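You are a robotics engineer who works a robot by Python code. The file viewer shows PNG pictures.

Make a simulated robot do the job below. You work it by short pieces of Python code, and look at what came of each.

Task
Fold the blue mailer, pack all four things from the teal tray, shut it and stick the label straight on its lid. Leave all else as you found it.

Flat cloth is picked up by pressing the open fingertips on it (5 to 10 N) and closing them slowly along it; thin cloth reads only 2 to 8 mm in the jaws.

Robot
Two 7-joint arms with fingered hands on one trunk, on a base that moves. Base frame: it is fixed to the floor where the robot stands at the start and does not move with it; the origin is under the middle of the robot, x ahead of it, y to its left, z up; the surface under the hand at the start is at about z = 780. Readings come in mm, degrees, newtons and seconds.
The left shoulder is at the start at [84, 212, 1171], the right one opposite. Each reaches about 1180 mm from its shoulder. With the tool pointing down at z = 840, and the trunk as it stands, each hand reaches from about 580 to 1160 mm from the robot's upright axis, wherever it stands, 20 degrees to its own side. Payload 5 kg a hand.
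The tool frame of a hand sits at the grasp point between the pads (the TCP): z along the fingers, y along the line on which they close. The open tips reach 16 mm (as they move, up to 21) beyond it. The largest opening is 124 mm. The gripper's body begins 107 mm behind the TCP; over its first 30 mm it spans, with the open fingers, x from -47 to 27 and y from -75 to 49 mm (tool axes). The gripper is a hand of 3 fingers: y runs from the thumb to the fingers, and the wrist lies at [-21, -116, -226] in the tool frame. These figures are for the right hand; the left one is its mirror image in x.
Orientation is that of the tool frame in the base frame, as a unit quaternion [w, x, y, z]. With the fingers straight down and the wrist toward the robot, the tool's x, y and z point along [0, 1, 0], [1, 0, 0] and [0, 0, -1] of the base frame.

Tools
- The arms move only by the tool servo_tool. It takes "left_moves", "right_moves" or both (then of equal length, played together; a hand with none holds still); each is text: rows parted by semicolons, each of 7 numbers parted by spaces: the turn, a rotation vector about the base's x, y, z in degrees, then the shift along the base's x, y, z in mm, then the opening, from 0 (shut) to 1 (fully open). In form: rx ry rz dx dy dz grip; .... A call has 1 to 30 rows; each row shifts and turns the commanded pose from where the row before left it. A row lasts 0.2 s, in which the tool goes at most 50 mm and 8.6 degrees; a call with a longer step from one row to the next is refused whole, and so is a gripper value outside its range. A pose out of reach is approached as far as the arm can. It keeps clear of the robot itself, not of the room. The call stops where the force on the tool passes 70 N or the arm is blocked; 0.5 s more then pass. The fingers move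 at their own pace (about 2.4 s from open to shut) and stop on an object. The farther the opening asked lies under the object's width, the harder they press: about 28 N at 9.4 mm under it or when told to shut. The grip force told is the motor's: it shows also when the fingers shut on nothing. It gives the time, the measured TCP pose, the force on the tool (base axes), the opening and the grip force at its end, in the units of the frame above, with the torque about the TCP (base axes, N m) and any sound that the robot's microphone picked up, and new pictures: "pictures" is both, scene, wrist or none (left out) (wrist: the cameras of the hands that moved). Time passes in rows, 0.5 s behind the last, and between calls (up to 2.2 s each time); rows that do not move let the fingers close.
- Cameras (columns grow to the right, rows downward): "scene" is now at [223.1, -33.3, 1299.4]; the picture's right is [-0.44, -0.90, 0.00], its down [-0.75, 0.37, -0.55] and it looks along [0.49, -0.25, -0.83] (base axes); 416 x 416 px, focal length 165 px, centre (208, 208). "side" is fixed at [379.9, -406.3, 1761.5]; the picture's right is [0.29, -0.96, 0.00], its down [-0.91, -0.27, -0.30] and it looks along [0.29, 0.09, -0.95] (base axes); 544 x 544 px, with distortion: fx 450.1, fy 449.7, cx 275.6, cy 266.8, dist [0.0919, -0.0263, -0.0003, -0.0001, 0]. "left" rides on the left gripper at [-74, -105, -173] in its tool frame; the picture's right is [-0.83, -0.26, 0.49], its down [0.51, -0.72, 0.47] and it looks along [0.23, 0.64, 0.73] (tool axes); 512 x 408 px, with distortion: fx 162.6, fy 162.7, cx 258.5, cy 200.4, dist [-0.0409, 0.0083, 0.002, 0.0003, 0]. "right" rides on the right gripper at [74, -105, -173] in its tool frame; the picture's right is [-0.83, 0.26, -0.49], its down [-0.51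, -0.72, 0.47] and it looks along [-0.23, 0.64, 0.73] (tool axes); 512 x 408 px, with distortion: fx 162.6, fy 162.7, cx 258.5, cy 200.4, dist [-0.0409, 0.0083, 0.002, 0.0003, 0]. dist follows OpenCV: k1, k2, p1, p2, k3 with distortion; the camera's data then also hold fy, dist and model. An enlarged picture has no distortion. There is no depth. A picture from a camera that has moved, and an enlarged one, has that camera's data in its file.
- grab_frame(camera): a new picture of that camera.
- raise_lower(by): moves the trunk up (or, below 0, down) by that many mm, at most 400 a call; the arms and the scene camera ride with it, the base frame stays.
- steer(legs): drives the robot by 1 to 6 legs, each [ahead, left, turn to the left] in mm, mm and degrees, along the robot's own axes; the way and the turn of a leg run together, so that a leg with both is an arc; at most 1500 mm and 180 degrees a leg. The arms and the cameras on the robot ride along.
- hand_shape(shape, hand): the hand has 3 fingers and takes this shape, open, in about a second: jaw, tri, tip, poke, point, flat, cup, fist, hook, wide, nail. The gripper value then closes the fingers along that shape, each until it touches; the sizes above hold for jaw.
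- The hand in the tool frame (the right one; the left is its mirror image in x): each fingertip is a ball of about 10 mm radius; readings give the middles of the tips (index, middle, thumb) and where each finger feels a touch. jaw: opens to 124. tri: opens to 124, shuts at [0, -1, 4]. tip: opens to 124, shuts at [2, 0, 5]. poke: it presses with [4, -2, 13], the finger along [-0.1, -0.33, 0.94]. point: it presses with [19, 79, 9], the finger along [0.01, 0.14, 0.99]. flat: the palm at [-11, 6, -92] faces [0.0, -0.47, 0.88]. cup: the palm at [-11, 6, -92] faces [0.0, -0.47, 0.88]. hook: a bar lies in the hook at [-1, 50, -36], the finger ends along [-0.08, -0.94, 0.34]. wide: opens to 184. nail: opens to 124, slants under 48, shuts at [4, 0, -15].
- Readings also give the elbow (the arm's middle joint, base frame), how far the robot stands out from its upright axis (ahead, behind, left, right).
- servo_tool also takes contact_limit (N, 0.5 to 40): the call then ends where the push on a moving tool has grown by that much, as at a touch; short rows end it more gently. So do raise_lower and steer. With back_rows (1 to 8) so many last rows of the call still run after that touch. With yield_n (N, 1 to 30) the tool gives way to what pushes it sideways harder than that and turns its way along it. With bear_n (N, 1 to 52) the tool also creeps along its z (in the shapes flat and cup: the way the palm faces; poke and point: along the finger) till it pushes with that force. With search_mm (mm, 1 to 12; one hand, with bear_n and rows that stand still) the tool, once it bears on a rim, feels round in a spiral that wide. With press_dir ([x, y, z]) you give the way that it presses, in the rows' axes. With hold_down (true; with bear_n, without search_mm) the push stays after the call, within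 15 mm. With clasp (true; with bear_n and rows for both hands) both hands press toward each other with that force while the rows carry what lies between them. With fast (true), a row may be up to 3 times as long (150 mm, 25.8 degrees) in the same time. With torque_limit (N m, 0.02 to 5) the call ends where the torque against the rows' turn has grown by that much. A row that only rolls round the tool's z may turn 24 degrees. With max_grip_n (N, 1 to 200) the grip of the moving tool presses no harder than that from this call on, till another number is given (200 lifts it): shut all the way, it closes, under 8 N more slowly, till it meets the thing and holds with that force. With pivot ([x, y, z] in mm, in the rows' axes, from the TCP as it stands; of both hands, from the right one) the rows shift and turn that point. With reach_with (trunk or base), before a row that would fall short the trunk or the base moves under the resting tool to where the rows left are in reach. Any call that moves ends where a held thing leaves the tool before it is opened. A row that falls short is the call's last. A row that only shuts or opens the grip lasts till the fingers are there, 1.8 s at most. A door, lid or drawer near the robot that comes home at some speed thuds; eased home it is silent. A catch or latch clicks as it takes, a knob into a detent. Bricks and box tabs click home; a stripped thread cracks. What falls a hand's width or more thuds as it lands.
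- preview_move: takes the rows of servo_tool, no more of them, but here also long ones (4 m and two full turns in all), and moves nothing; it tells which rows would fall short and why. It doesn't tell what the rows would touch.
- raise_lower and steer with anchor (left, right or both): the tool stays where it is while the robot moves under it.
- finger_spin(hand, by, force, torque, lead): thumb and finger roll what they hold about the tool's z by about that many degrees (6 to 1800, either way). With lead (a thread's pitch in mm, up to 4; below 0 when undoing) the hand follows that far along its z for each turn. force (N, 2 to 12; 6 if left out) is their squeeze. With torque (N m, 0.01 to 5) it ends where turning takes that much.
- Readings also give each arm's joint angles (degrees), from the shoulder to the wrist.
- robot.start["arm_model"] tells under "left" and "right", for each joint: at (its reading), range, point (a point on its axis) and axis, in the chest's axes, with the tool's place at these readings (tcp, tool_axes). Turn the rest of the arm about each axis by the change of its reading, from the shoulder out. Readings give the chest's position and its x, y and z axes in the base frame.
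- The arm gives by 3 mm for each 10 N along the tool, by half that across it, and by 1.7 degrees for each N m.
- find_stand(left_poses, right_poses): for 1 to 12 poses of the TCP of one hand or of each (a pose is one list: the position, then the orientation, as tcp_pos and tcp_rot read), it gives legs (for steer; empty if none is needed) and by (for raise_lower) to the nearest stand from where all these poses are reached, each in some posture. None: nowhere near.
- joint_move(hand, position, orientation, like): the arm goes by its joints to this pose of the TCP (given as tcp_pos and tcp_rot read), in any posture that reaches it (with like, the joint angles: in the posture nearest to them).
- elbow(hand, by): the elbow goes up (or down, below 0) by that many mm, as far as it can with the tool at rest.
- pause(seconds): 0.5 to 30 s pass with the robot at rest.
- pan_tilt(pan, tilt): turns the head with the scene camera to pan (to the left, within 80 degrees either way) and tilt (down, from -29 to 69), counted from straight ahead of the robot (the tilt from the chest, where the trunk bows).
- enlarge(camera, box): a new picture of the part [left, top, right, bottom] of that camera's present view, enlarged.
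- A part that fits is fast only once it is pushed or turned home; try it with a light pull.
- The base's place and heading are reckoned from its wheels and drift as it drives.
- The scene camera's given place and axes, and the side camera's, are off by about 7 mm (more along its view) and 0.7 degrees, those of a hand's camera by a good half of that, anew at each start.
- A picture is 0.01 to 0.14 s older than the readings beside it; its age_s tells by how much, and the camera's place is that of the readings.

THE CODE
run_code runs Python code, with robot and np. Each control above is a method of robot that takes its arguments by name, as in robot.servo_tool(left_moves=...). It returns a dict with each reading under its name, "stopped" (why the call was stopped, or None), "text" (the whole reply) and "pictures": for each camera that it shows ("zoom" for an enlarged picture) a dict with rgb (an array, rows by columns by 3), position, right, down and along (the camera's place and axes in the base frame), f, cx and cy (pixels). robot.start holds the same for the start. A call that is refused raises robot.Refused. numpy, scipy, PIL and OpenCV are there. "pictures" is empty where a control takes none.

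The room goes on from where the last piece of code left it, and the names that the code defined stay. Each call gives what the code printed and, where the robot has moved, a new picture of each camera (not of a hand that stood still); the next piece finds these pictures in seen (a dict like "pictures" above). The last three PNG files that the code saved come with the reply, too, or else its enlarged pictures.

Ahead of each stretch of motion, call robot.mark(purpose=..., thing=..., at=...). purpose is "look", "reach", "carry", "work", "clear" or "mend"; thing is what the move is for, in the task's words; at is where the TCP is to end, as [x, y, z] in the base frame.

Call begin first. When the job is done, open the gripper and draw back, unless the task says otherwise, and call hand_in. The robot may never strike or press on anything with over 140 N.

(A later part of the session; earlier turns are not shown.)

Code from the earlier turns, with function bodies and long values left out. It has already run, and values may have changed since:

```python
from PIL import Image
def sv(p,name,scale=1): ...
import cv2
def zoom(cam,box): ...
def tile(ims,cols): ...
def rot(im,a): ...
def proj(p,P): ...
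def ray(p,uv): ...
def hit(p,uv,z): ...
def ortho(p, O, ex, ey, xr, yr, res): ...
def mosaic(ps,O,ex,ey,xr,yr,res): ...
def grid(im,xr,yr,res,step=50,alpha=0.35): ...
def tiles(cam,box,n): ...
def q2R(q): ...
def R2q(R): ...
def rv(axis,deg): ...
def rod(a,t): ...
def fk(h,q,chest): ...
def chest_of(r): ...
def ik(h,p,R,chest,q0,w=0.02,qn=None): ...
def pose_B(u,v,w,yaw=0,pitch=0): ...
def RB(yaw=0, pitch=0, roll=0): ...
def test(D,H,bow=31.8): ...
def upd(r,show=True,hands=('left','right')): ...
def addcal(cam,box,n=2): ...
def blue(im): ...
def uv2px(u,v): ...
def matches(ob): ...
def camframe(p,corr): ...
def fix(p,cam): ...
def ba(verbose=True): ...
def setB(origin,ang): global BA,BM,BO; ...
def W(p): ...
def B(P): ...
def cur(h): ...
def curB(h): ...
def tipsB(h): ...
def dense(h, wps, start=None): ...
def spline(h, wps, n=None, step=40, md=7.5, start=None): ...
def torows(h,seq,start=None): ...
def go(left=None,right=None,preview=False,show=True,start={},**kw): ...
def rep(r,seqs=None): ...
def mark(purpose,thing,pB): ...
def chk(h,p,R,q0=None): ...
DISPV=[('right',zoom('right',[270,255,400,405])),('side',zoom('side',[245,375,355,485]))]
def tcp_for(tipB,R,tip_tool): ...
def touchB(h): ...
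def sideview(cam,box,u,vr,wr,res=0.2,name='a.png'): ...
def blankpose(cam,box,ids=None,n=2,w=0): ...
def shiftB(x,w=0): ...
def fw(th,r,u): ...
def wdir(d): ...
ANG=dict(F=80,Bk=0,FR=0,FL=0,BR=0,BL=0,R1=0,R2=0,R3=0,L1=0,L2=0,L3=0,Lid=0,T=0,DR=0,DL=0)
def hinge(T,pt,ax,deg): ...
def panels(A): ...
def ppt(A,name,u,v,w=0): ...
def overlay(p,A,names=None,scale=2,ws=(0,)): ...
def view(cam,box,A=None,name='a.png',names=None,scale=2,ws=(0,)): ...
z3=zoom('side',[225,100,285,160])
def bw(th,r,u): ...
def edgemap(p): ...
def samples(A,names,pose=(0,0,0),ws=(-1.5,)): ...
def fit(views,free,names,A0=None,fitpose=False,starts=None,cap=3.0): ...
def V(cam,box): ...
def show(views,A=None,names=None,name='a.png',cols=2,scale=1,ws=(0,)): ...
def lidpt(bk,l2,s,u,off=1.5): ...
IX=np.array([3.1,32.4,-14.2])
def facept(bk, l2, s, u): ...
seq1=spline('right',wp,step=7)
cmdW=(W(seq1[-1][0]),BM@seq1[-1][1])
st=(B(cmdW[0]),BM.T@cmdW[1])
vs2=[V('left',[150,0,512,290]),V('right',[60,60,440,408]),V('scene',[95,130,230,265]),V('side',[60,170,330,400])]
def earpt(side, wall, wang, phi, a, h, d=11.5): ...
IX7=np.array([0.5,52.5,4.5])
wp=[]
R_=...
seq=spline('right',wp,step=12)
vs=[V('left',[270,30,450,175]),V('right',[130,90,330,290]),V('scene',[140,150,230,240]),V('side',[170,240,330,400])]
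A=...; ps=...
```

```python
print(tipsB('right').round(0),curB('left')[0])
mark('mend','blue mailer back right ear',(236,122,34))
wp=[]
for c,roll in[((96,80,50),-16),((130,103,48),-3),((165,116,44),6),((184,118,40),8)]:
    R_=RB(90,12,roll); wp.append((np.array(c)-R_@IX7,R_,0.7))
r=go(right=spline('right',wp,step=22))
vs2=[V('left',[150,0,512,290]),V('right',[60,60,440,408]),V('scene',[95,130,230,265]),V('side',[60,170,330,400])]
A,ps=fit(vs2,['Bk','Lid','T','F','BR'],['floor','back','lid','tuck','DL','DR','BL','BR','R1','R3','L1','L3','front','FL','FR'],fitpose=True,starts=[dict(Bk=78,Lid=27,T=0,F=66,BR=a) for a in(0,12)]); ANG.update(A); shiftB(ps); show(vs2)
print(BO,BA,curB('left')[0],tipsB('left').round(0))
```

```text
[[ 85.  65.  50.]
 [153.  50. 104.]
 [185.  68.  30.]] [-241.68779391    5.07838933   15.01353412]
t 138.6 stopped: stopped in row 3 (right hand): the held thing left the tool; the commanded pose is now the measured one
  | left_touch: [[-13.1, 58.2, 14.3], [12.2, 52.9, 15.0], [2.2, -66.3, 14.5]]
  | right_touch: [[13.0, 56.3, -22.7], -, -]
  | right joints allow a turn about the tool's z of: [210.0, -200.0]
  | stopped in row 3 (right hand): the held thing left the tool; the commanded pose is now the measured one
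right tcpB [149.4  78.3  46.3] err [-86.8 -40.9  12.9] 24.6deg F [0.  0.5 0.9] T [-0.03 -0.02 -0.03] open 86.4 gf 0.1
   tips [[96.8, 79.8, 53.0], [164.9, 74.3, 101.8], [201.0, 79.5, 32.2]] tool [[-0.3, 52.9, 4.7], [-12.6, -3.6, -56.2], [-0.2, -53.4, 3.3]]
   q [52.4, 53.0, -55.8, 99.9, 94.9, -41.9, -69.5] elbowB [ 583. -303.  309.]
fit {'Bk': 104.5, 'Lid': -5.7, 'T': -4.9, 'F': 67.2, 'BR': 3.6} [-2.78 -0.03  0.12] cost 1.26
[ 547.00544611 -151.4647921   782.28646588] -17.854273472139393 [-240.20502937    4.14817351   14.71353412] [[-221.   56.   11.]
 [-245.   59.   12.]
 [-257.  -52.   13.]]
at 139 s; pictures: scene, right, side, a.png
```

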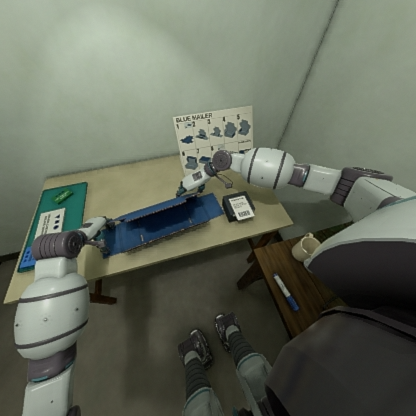

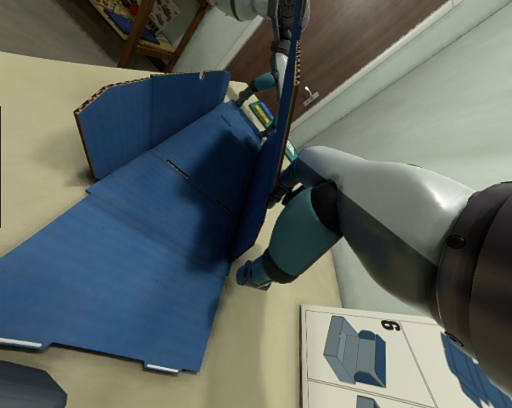

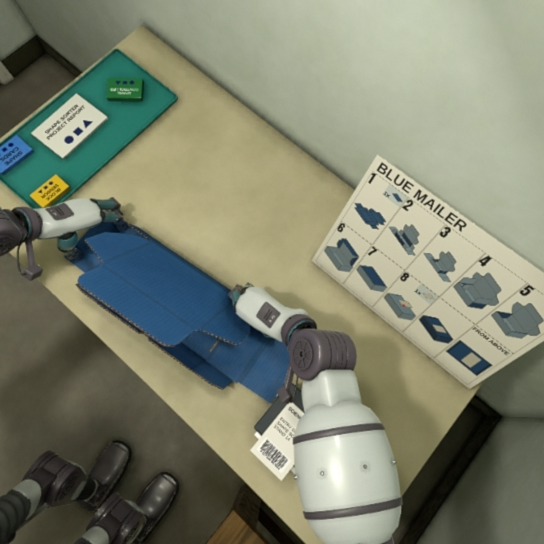

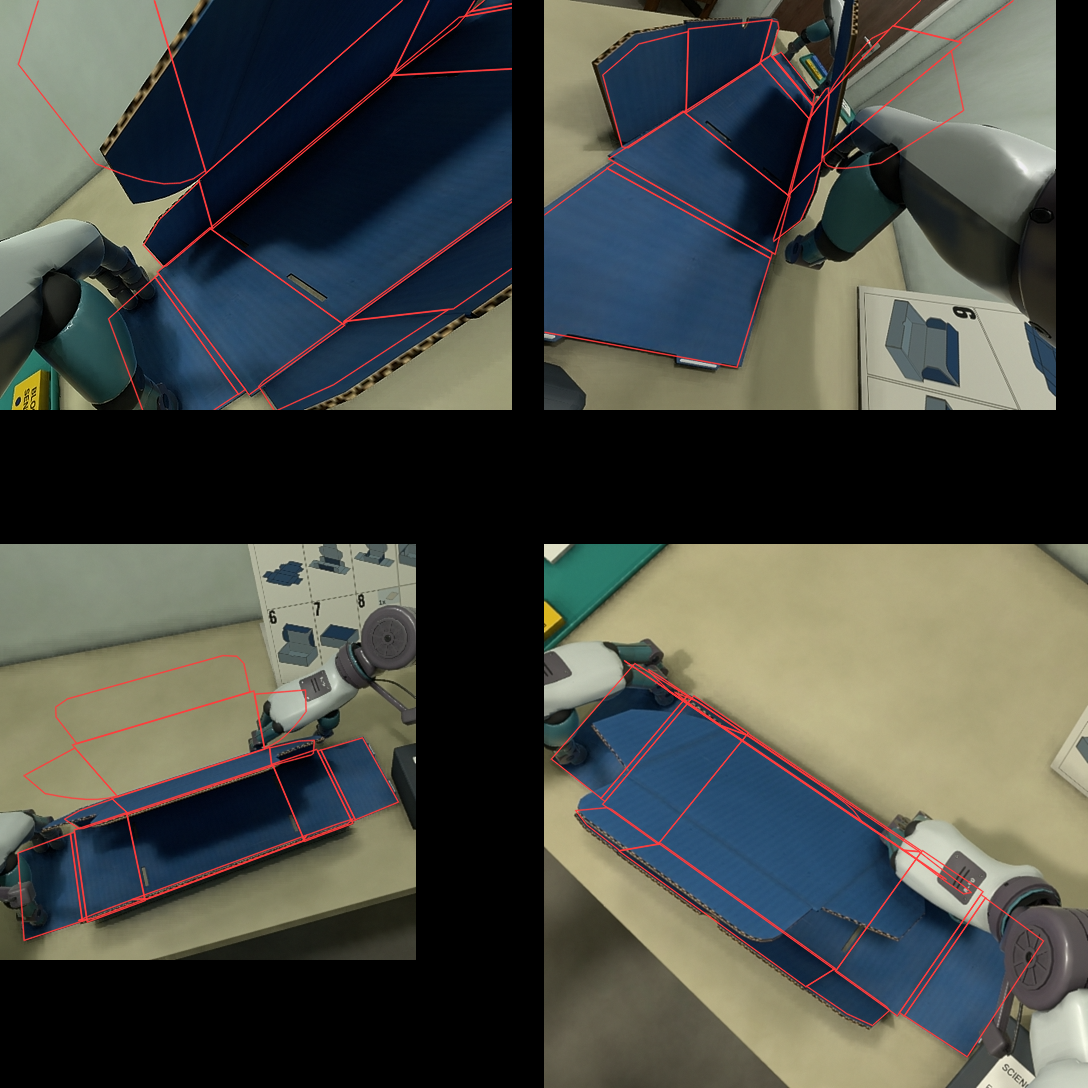

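```python
wp=[]
for c,roll in[((130,103,48),-3),((165,116,44),6),((184,118,40),8)]:
    R_=RB(90,12,roll); wp.append((np.array(c)-R_@IX7,R_,0.7))
r=go(right=spline('right',wp,step=22))
vs2=[V('left',[150,0,512,290]),V('right',[60,60,440,408]),V('scene',[95,130,230,265]),V('side',[60,170,330,400])]
A,ps=fit(vs2,['Bk','Lid','T','F','BR'],['floor','back','lid','tuck','DL','DR','BL','BR','R1','R3','L1','L3','front','FL','FR'],fitpose=True,starts=[dict(Bk=78,Lid=27,T=0,F=66,BR=a) for a in(0,12)]); ANG.update(A); shiftB(ps); show(vs2)
print(BO,BA,curB('left')[0],tipsB('left').round(0))
sv(zoom('side',[250,340,330,420]),'b.png')
```

```text
t 140.3 stopped: None
  | left_touch: [[-13.8, 56.4, 15.0], [12.1, 52.1, 14.2], [1.9, -67.6, 13.8]]
  | right joints allow a turn about the tool's z of: [220.0, -110.0]
right tcpB [234.2 120.6  30.1] err [-2.   1.5 -3.3] 0.1deg F [0.7 0.  0. ] T [-0.01  0.04 -0.01] open 86.9 gf 0.0
   tips [[181.5, 120.3, 36.4], [248.9, 140.9, 82.1], [285.8, 120.3, 15.9]] tool [[-0.3, 52.9, 4.7], [-12.6, -3.6, -56.2], [-0.2, -53.4, 3.3]]
   q [62.0, 45.1, -56.1, 71.4, 112.5, -72.5, -77.8] elbowB [ 531. -234.  314.]
fit {'Bk': 78.8, 'Lid': 28.8, 'T': 2.1, 'F': 65.0, 'BR': 6.4} [ 1.15 -0.08 -0.01] cost 1.24
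[ 546.57610224 -152.52991942  782.28646588] -17.862467142938293 [-239.68973345    5.88687505   14.51353412] [[-220.   57.   11.]
 [-244.   59.   11.]
 [-257.  -51.   11.]]
at 140 s; pictures: scene, right, side, a.png, b.png
```

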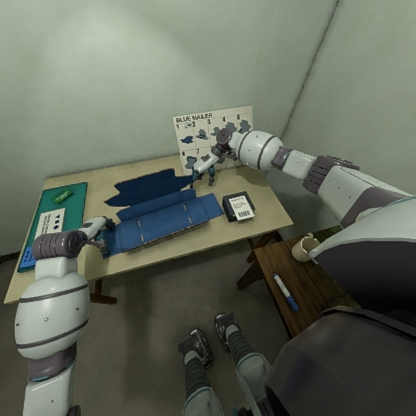

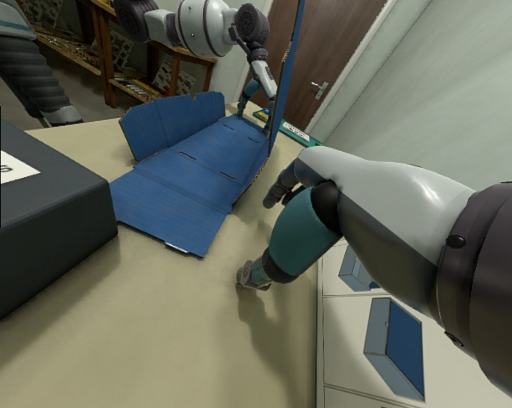

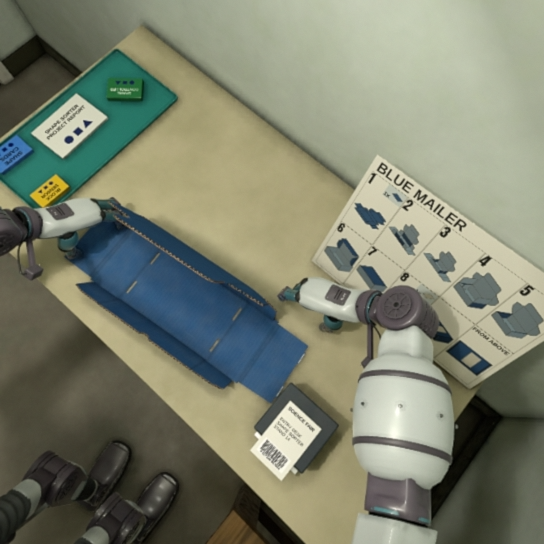

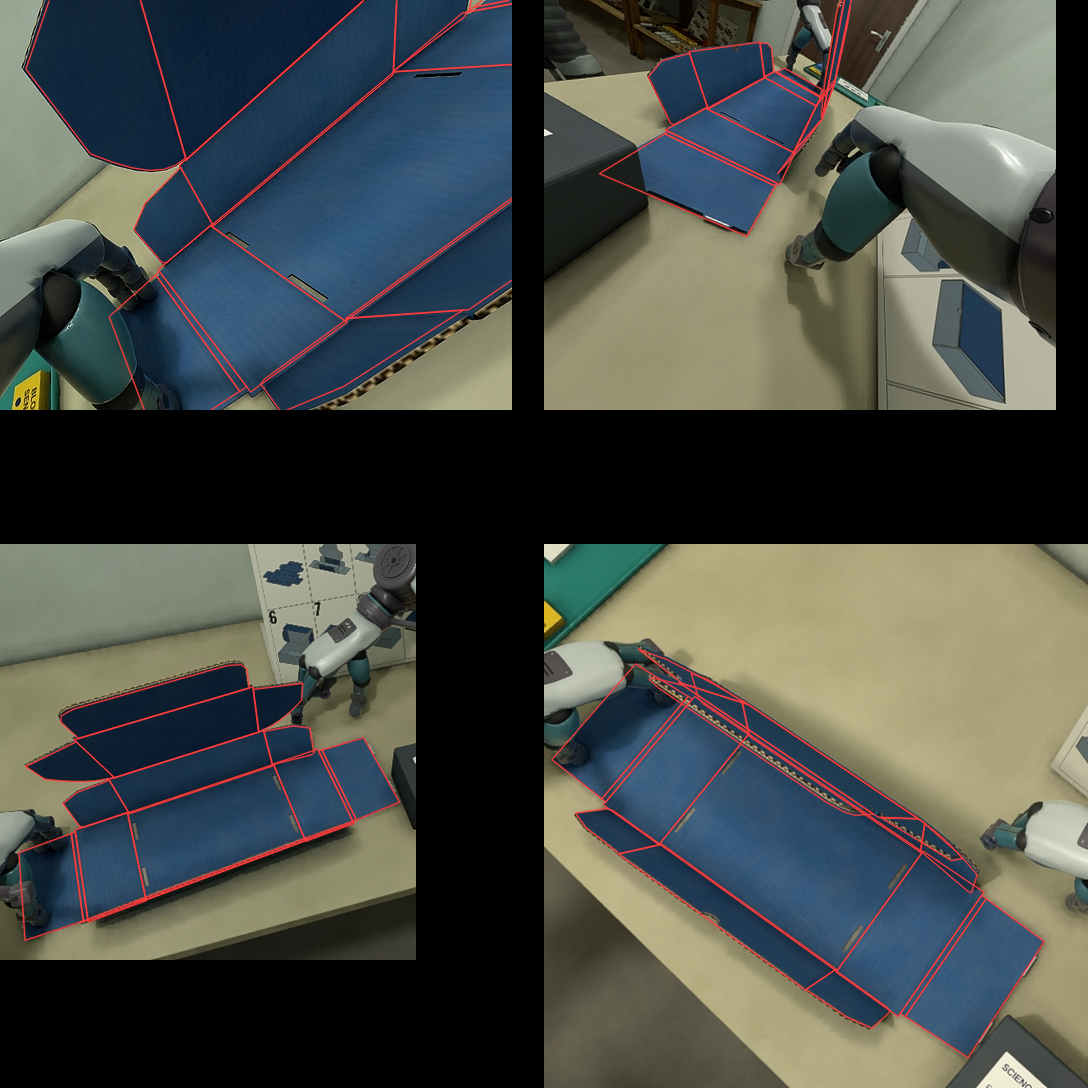

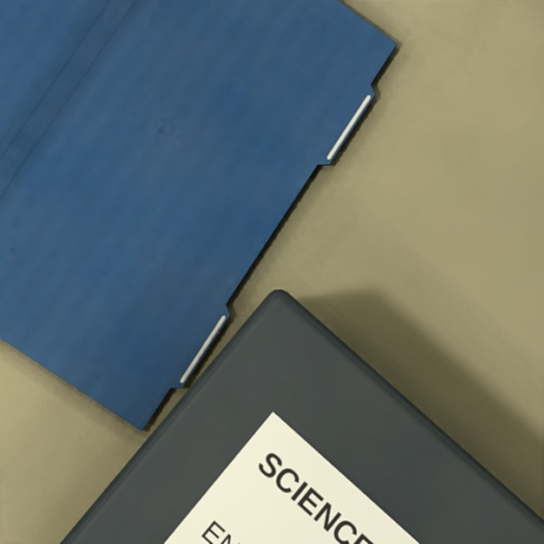

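```python
mark('reach','blue mailer floor (hold it and back up the walls)',(-70,-2,15))
p,R=curB('left')
r=go(left=[(p+[0,0,14],R,0.72),(p+[0,0,28],R,0.72),(p+[2,0,36],R,0.72)])
sL=spline('left',[((-205,-1,32),RB(-3,0.5),0.8),((-130,-2,30),RB(0,0.5),0.8),((-70,-2,22),RB(0,0.5),0.86)],step=25)
go(left=sL,preview=True)
```

```text
t 142.1 stopped: None
  | left joints allow a turn about the tool's z of: [220.0, -130.0]
left tcpB [-237.3    4.8   32.9] err [  0.4  -1.1 -17.6] 0.9deg F [ 0.6 -0.8 -0.4] T [0.03 0.03 0.  ] open 87.3 gf 0.0
   tips [[-220.4, 56.6, 28.9], [-241.7, 61.6, 28.8], [-248.5, -50.3, 29.7]] tool [[-7.5, 54.0, 4.6], [14.3, 55.1, 4.7], [1.3, -56.2, 2.6]]
   q [18.1, 22.9, -8.0, 117.8, 21.9, -76.6, 4.9] elbowB [-378. -513.  110.]
7 rows; every row is in reach
left fingertips at the last pose, as now bent (base frame): [[616.0, -108.0, 800.0], [624.0, -87.0, 800.0], [514.0, -66.0, 802.0]]
at 142 s; pictures: scene, left, side
```

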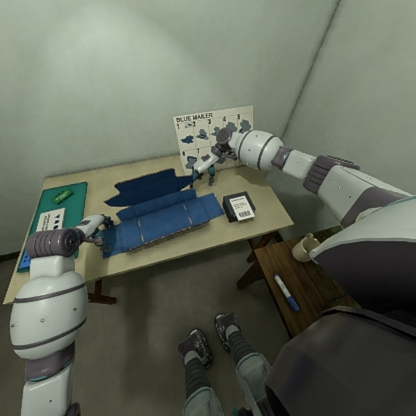

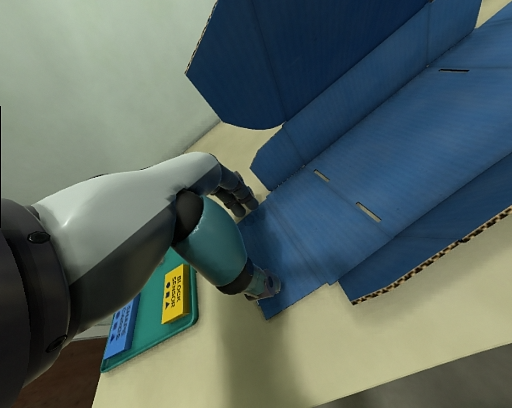

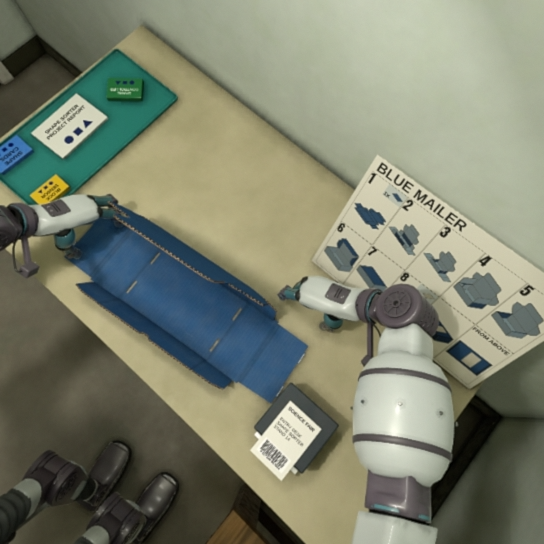

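```python
sL=spline('left',[((-205,-1,32),RB(-3,0.5),0.8),((-130,-1,30),RB(0,0.5),0.82),((-66,0,22),RB(0,0.5),0.82)],step=25)
r=go(left=sL)
mark('work','blue mailer (hold its floor down)',(-66,0,15))
p,R=curB('left')
r=go(left=[(p+[0,0,-4],R,0.82)]+[(p+[0,0,-7],R,0.82)]*3,bear_n=26,hold_down=True); print(touchB('left'))
vs2=[V('left',[200,0,512,330]),V('right',[60,60,340,300]),V('scene',[95,130,230,265]),V('side',[60,170,330,400])]
A,ps=fit(vs2,['Bk','Lid','T','F','BR'],['floor','back','lid','tuck','DL','DR','BL','BR','R1','R3','L1','L3','front','FL','FR'],fitpose=True); ANG.update(A); shiftB(ps); show(vs2)
```

```text
t 144.7 stopped: None
  | left joints allow a turn about the tool's z of: [240.0, -100.0]
left tcpB [-66.7   0.5  22.9] err [-0.7  0.5  0.9] 0.2deg F [0.3 0.2 0.6] T [-0.03  0.01 -0.01] open 99.9 gf 0.1
   tips [[-58.1, 59.9, 17.9], [-81.4, 60.3, 18.3], [-66.9, -61.4, 19.4]] tool [[-8.6, 59.4, 5.3], [14.7, 59.8, 5.0], [0.2, -61.9, 3.2]]
   q [21.9, 12.3, -26.7, 117.8, -2.7, -82.9, 26.4] elbowB [-280. -480.   85.]
t 146.0 stopped: None
  | left_mean force: [1.31, -0.08, 27.73]
  | left_touch: [-, [11.0, 61.0, 16.1], [-4.9, -71.1, 14.1]]
  | right_mean force: [-0.05, 0.28, 0.08]
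  | left joints allow a turn about the tool's z of: [240.0, -100.0]
left tcpB [-68.1   1.5  16.5] err [-1.4  1.   0.6] 0.5deg F [-0.5  1.  27.9] T [0.13 0.14 0.  ] open 102.8 gf 0.1
   tips [[-59.8, 61.0, 12.0], [-83.6, 61.9, 12.8], [-67.6, -60.9, 10.8]] tool [[-8.6, 59.4, 5.3], [15.2, 60.4, 4.6], [-0.2, -62.5, 4.8]]
   q [21.6, 12.2, -26.8, 116.7, -3.2, -81.4, 26.6] elbowB [-283. -485.   84.]
[array([-79.4,  62.7,   1.3]), array([-62.8, -69.4,   1.4])]
fit {'Bk': 70.7, 'Lid': 42.9, 'T': -4.9, 'F': 68.3, 'BR': 4.4} [-1.67  0.17 -0.43] cost 1.33
at 146 s; pictures: scene, left, side, a.png
```

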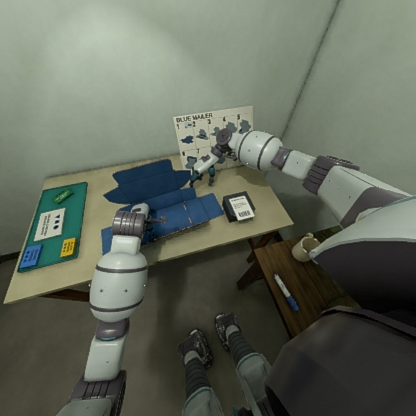

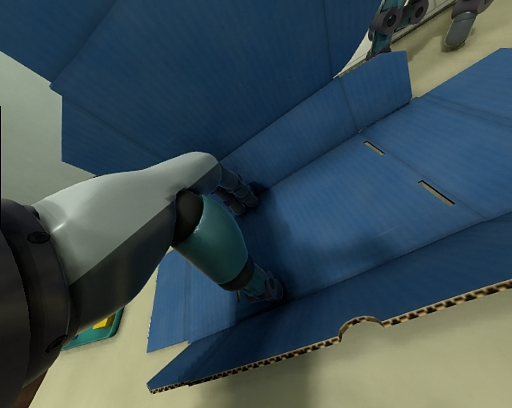

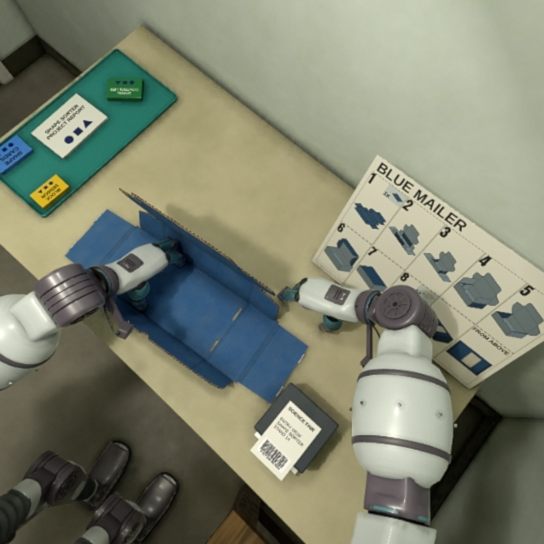

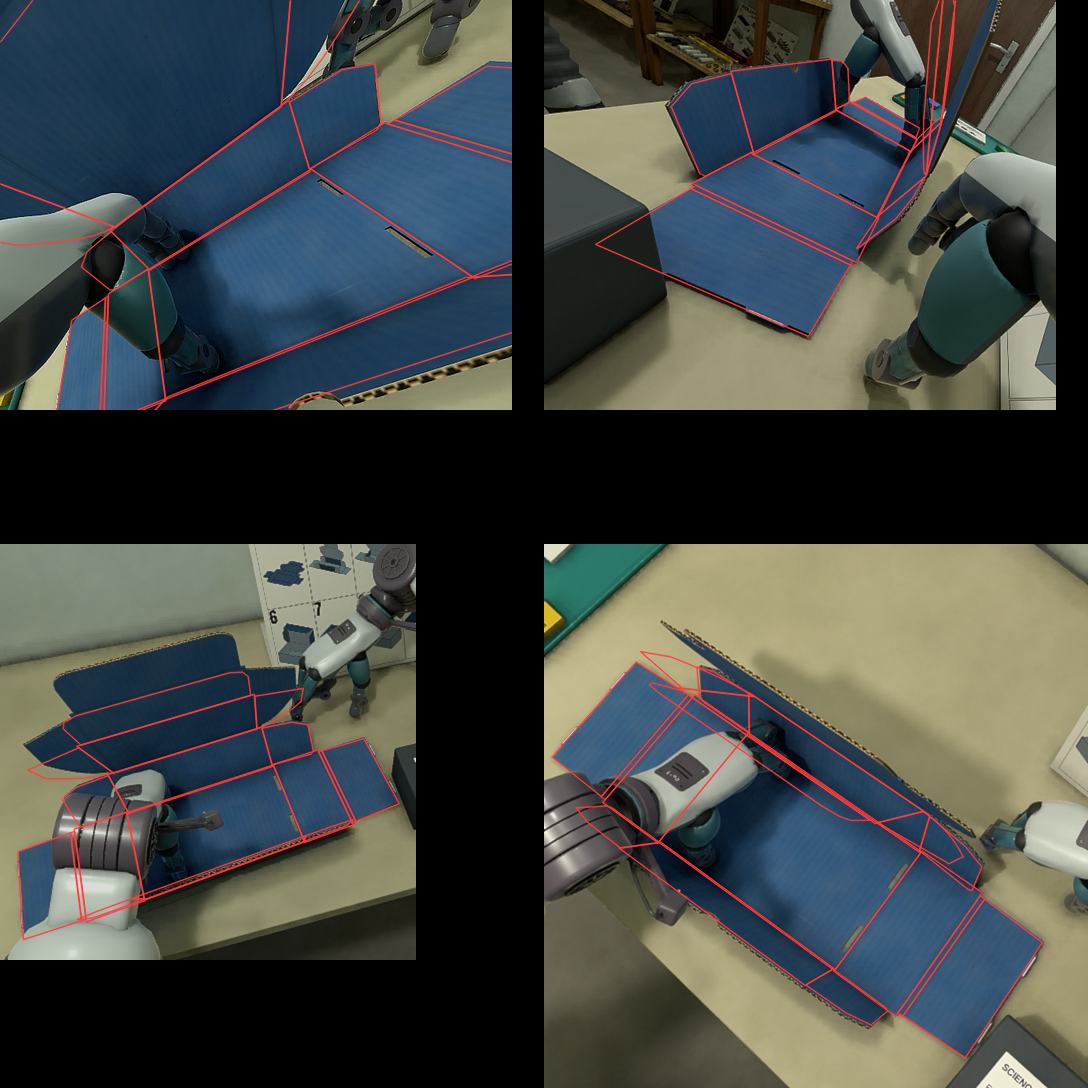

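```python
A,ps=fit(vs2,['Bk','Lid','T','F','BR'],['floor','back','lid','tuck','DL','DR','BL','BR','R1','R3','L1','L3','front','FL','FR'],fitpose=True,starts=[dict(Bk=70,Lid=a,T=0,F=65) for a in (20,25)]); ANG.update(A); shiftB(ps)
wp=[]
for phi,a,h,wa,roll in[(5,60,45,71,5),(25,60,43,72,-2),(50,57,40,72,-9),(75,55,37,72,-14),(100,53,35,71,-17),(125,52,36,70,-19),(145,52,38,68,-20)]:
    R_=RB(90,12,roll); c=earpt(1,1,wa,phi,a,h)+[4*np.sin(np.radians(phi)),0,0]; print(phi,c.round(0)); wp.append((c-R_@IX7,R_,0.7))
seq=spline('right',wp,step=12); print(len(seq))
go(right=seq,preview=True)
mark('work','blue mailer back right ear',seq[-1][0])
r=go(right=seq[:8]); print(touchB('right'))
vs=[V('left',[300,0,512,170]),V('right',[130,90,330,290]),V('scene',[140,150,230,240]),V('side',[170,240,330,400])]
A,ps=fit(vs,['Bk','Lid','BR'],['back','lid','tuck','DR','BR','R1','R3'],starts=[dict(Bk=72,Lid=25,BR=a) for a in(40,60,75)]); ANG.update(A); show(vs)
```

```text
fit {'Bk': 71.0, 'Lid': 27.3, 'T': 1.0, 'F': 68.3, 'BR': 4.0} [0.43 0.05 0.03] cost 1.19
5 [179.  98.  39.]
25 [179.  76.  44.]
50 [167.  55.  48.]
75 [147.  41.  49.]
100 [124.  37.  49.]
125 [101.  43.  49.]
145 [84. 55. 48.]
14
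14 rows; every row is in reach
right fingertips at the last pose, as now bent (base frame): [[574.0, -249.0, 833.0], [545.0, -311.0, 881.0], [542.0, -348.0, 812.0]]
t 149.0 stopped: None
  | left_touch: [-, [10.8, 60.6, 15.6], [-4.8, -69.6, 14.2]]
  | right_touch: [[4.3, 66.8, -13.8], -, -]
  | right joints allow a turn about the tool's z of: [30.0, -190.0]
right tcpB [200.8  42.6  44.5] err [-0.4  1.9  1.9] 0.1deg F [ 0.8 -0.5 -0.3] T [-0.03  0.01 -0.04] open 88.2 gf 0.1
   tips [[147.9, 44.2, 51.4], [216.3, 41.6, 100.1], [253.6, 44.3, 29.3]] tool [[-0.7, 53.1, 4.6], [-12.6, -3.6, -56.2], [-0.7, -54.9, 4.2]]
   q [48.4, 59.1, -53.5, 102.7, 101.2, -43.1, -73.7] elbowB [ 620. -335.  333.]
[array([138. ,  35. ,  70.5])]
fit {'Bk': 73.3, 'Lid': 27.2, 'BR': 74.3} [0 0 0] cost 1.20
at 149 s; pictures: scene, right, side, a.png
```

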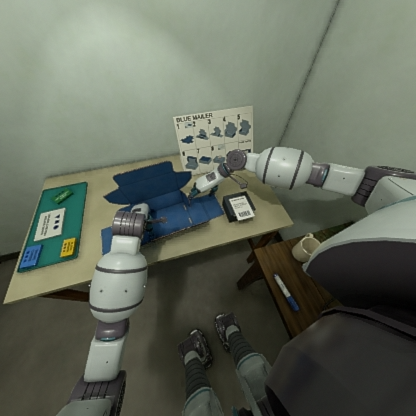

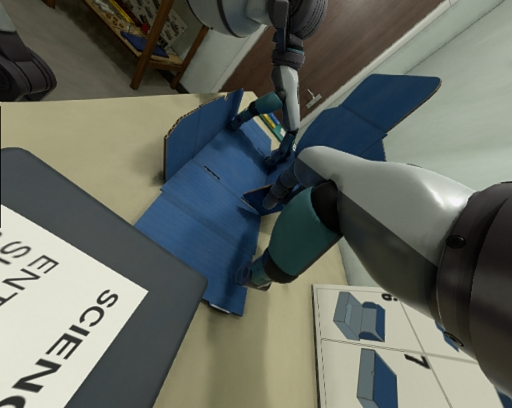

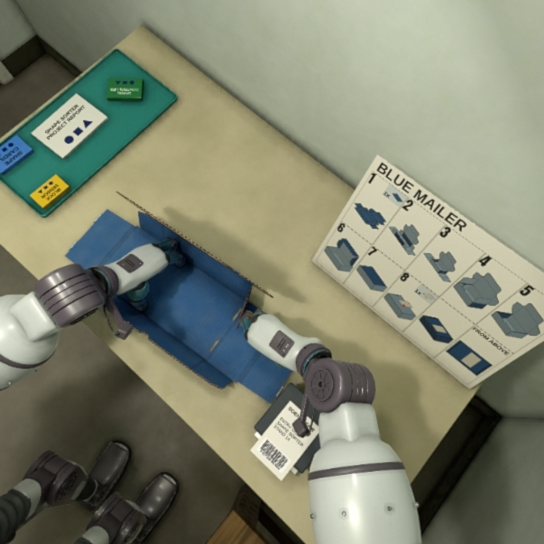

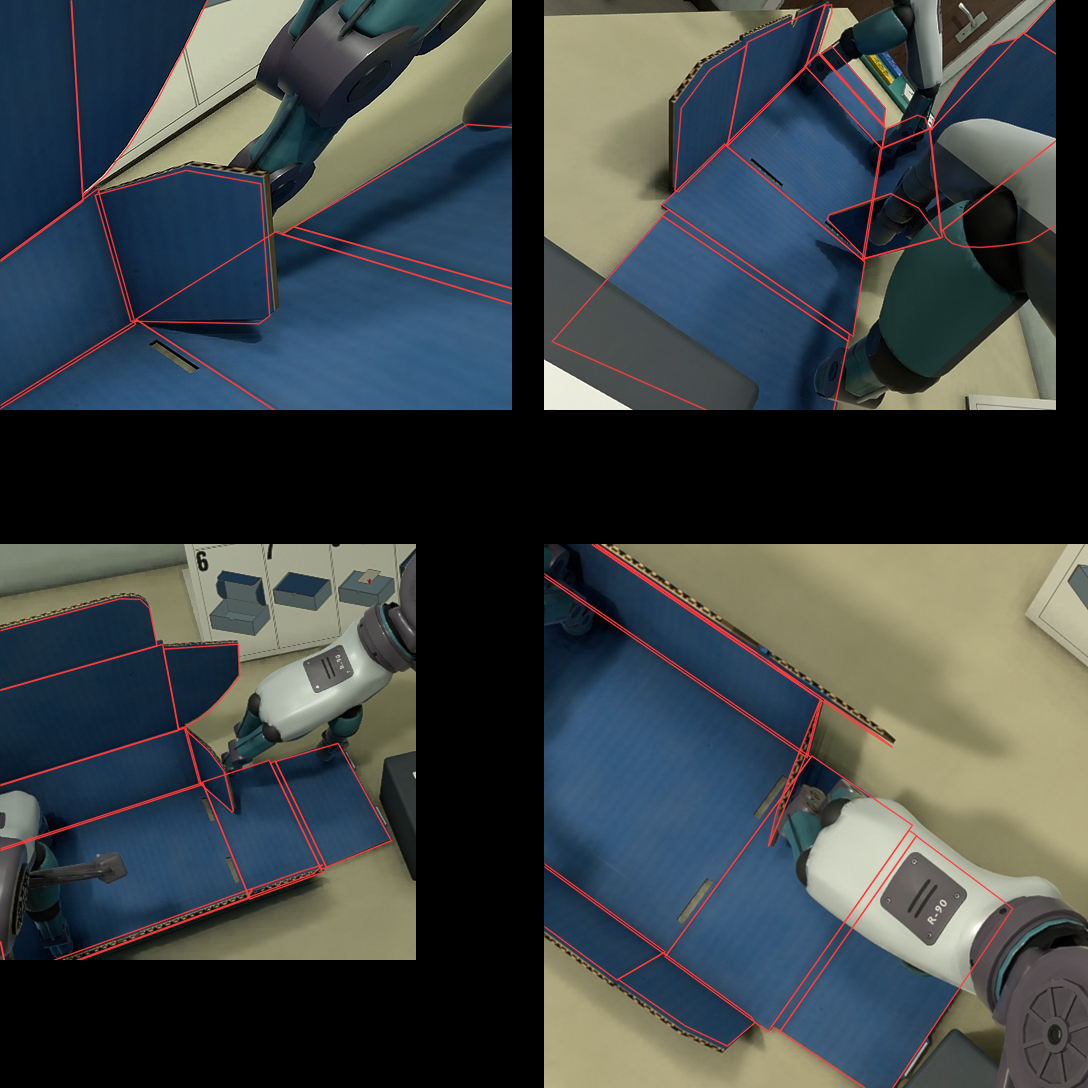

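```python
wp=[]
for phi,a,h,wa,roll in[(100,49,34,72,-15),(125,49,35,71,-17),(146,50,37,69,-18)]:
    R_=RB(90,12,roll); c=earpt(1,1,wa,phi,a,h)+[4*np.sin(np.radians(phi)),0,0]; wp.append((c-R_@IX7,R_,0.7))
seq=spline('right',wp,step=12)
r=go(right=seq+[seq[-1]]*2); print(touchB('right'))
vs=[V('left',[290,0,490,170]),V('right',[130,90,330,290]),V('scene',[140,150,230,240]),V('side',[170,240,330,400])]
A,ps=fit(vs,['Bk','Lid','BR'],['back','lid','tuck','DR','BR','R1','R3'],starts=[dict(Bk=b_,Lid=25,BR=a) for a in(125,140) for b_ in(62,70)]); ANG.update(A); show(vs)
```

```text
t 150.9 stopped: None
  | left_mean force: [-1.17, 1.14, 26.32]
  | left_touch: [-, [11.0, 61.1, 16.3], [-5.5, -70.0, 14.1]]
  | right_mean force: [-0.55, -0.09, -0.19]
  | right_touch: [[-7.4, 58.6, 13.9], -, -]
  | right joints allow a turn about the tool's z of: [160.0, -210.0]
right tcpB [138.7  54.2  40.9] err [ 1.2 -0.1  1. ] 0.1deg F [ 1.2 -0.9 -0.3] T [-0.01  0.01  0.  ] open 90.3 gf 0.0
   tips [[85.0, 55.9, 47.0], [154.1, 48.9, 96.3], [191.6, 56.2, 25.8]] tool [[0.0, 53.8, 5.4], [-12.6, -3.6, -56.2], [-0.7, -54.9, 4.2]]
   q [50.2, 54.3, -56.7, 104.4, 89.8, -38.1, -65.1] elbowB [ 594. -316.  305.]
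[array([79.1, 65.6, 42.3])]
fit {'Bk': 64.7, 'Lid': 27.4, 'BR': 146.8} [0 0 0] cost 1.35
at 151 s; pictures: scene, right, side, a.png
```

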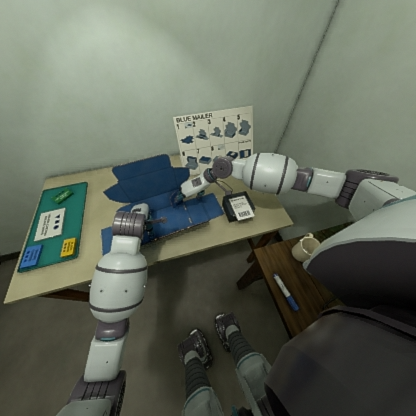

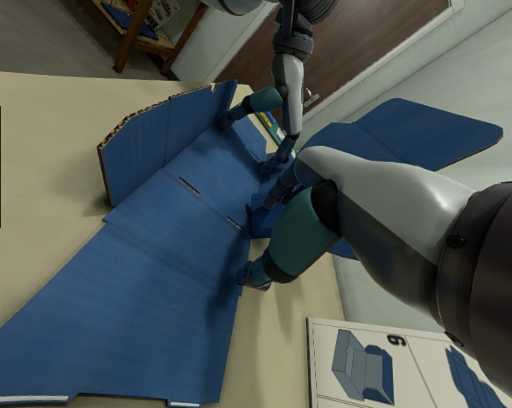

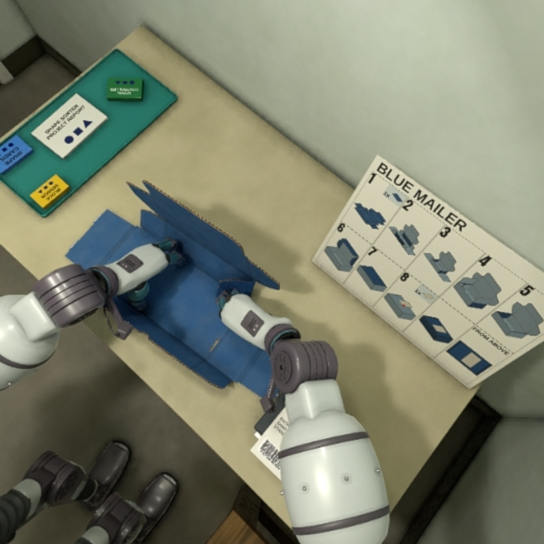

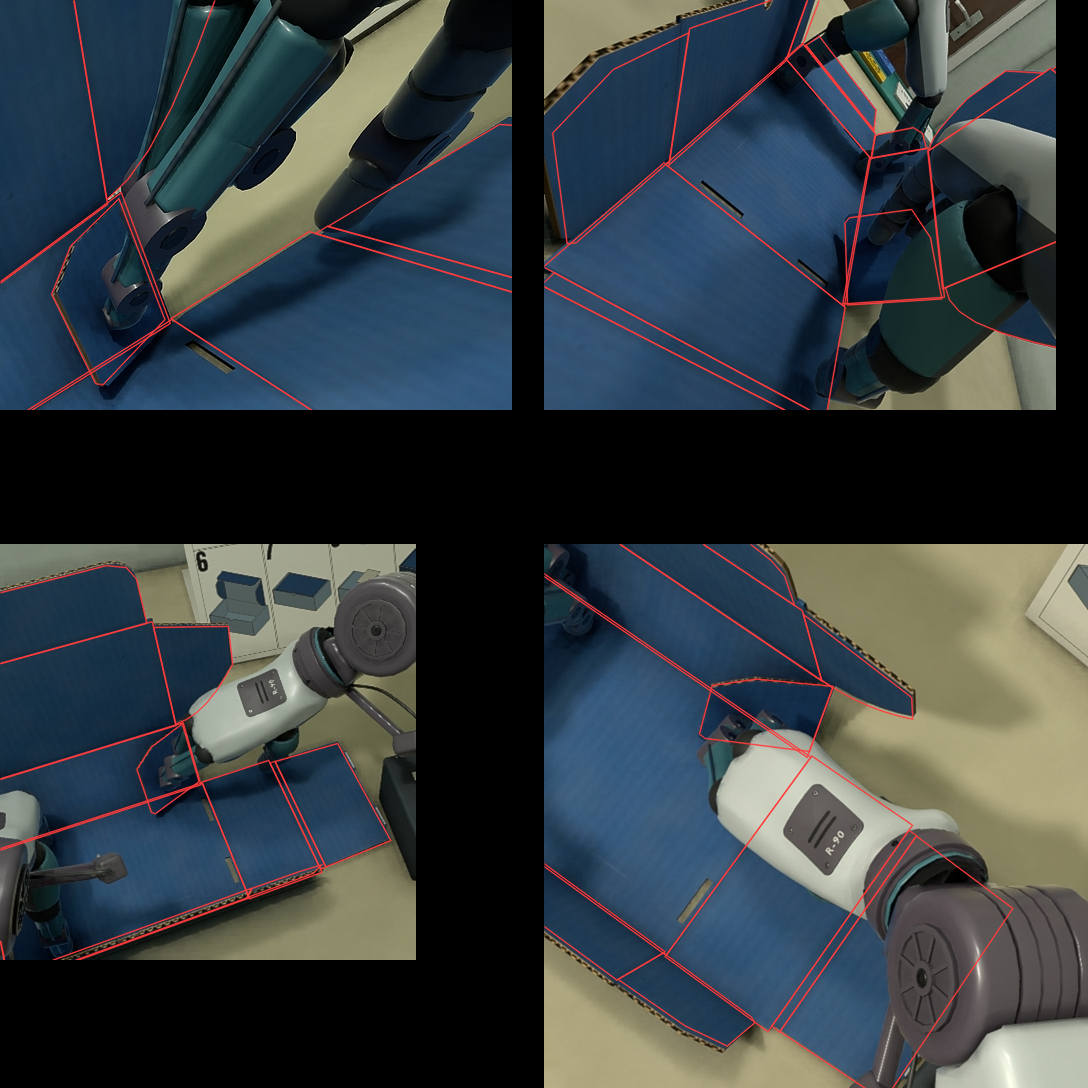

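```python
wp=[]
for phi,a,h,wa,roll in[(158,50,39,64,-18),(167,50,40,63,-18)]:
    R_=RB(90,12,roll); c=earpt(1,1,wa,phi,a,h,12.5)+[2,0,0]; print(c.round(0)); wp.append((c-R_@IX7,R_,0.7))
seq=spline('right',wp,step=8)
r=go(right=seq+[seq[-1]]*2); print(touchB('right'))
vs=[V('left',[290,0,490,170]),V('right',[130,90,330,290]),V('scene',[140,150,230,240]),V('side',[170,240,330,400])]
A,ps=fit(vs,['Bk','Lid','BR'],['back','lid','tuck','DR','BR','R1','R3'],starts=[dict(Bk=b_,Lid=25,BR=a) for a in(150,165) for b_ in(52,62)]); ANG.update(A); show(vs)
```

```text
[78. 67. 47.]
[74. 74. 45.]
t 153.2 stopped: None
  | left_mean force: [-2.25, 2.07, 25.95]
  | left_touch: [-, [10.8, 61.4, 16.1], [-5.3, -69.5, 14.7]]
  | right_mean force: [-0.55, -0.27, 0.44]
  | right_touch: [[-7.1, 59.2, 13.8], -, -]
  | right joints allow a turn about the tool's z of: [160.0, -210.0]
right tcpB [125.9  72.9  37. ] err [-0.5 -0.5 -1.2] 0.1deg F [-0.4 -0.9 -0.7] T [-0.    0.04  0.05] open 90.8 gf 0.2
   tips [[72.2, 74.5, 43.3], [141.4, 67.4, 92.3], [178.8, 74.8, 21.8]] tool [[0.0, 53.8, 5.4], [-12.6, -3.6, -56.2], [-0.7, -54.9, 4.2]]
   q [51.4, 51.6, -56.7, 101.6, 89.7, -39.1, -65.9] elbowB [ 579. -299.  302.]
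[array([65.7, 83.9, 38.8])]
fit {'Bk': 56.9, 'Lid': 27.0, 'BR': 164.5} [0 0 0] cost 1.43
at 153 s; pictures: scene, right, side, a.png
```

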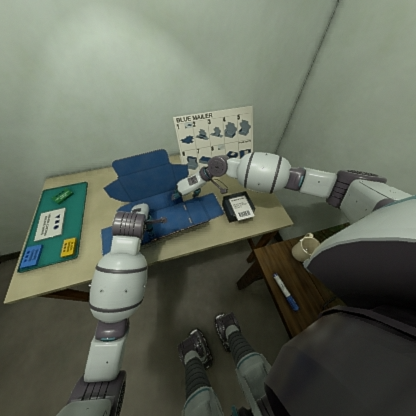

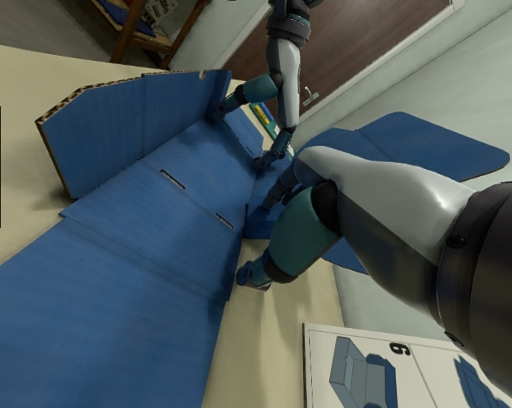

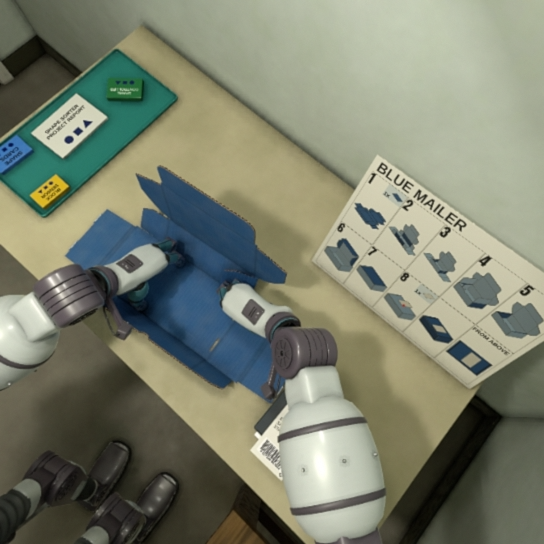

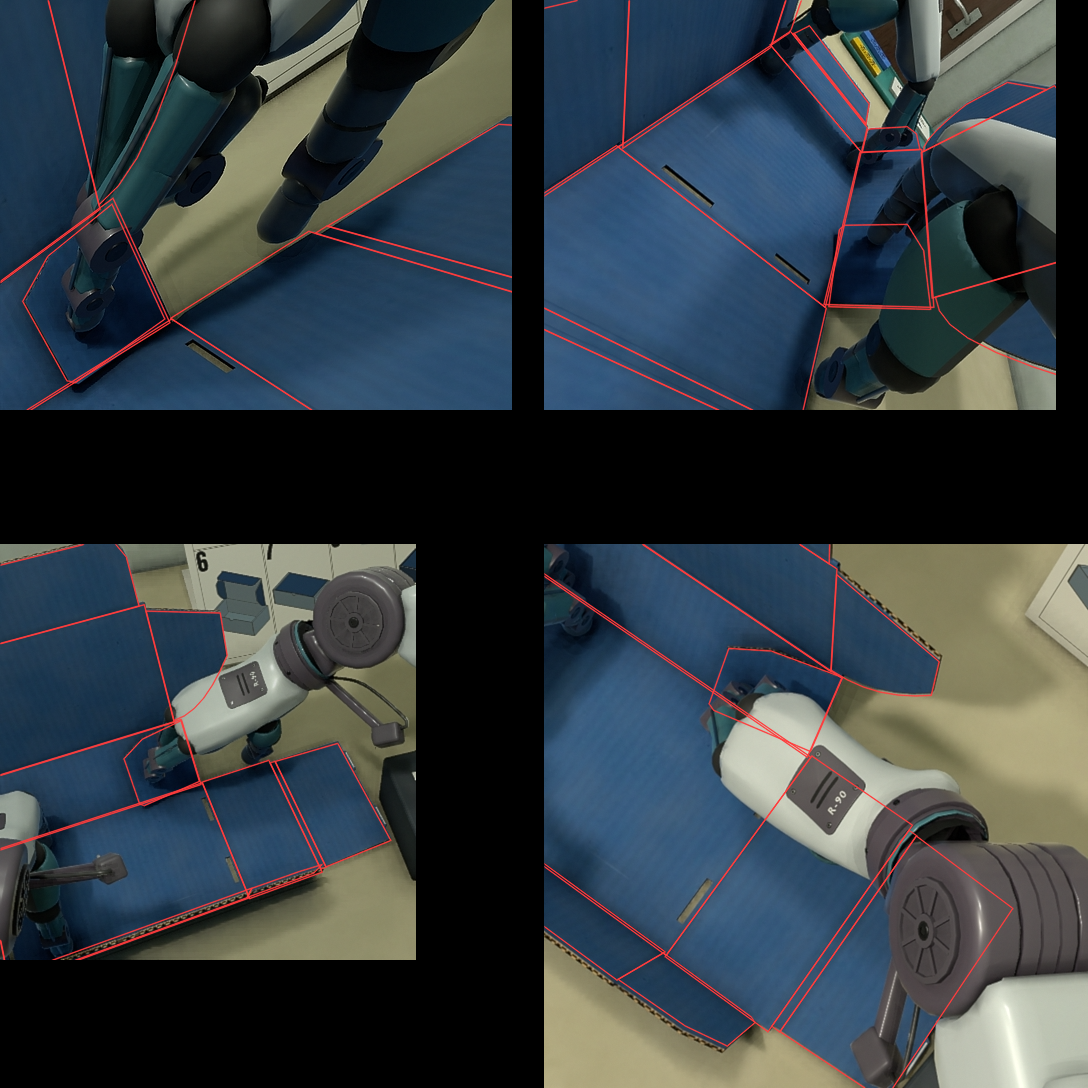

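```python
def pxgrid(im,step=50):
    im=im.copy()
    for x in range(0,im.shape[1],step):
        cv2.line(im,(x,0),(x,6),(255,0,0),1); cv2.putText(im,str(x),(x+1,16),0,0.35,(255,0,0),1)
    for y in range(0,im.shape[0],step):
        cv2.line(im,(0,y),(6,y),(255,0,0),1); cv2.putText(im,str(y),(7,y+4),0,0.35,(255,0,0),1)
    return im
def tri(obs):
    A=np.zeros((3,3)); b_=np.zeros(3); L=[]
    for p,uv in obs:
        d=ray(p,uv); M=np.eye(3)-np.outer(d,d); A+=M; b_+=M@p['position']; L.append((M,p['position']))
    X=np.linalg.solve(A,b_); return X,[round(float(np.linalg.norm(M@(X-c))),1) for M,c in L]
D0=fix(DISPV[0][1],'right'); D1=fix(DISPV[1][1],'side'); D2=fix(z3 if False else zoom('scene',[215,183,265,233]),'scene')
for n,p in zip('abc',[D0,D1,D2]): Image.fromarray(np.array(Image.fromarray(p['rgb']).resize((p['rgb'].shape[1]*2,p['rgb'].shape[0]*2),Image.LANCZOS))).save(n+'.png')
```

```text
at 153 s; pictures: a.png, b.png, c.png
```

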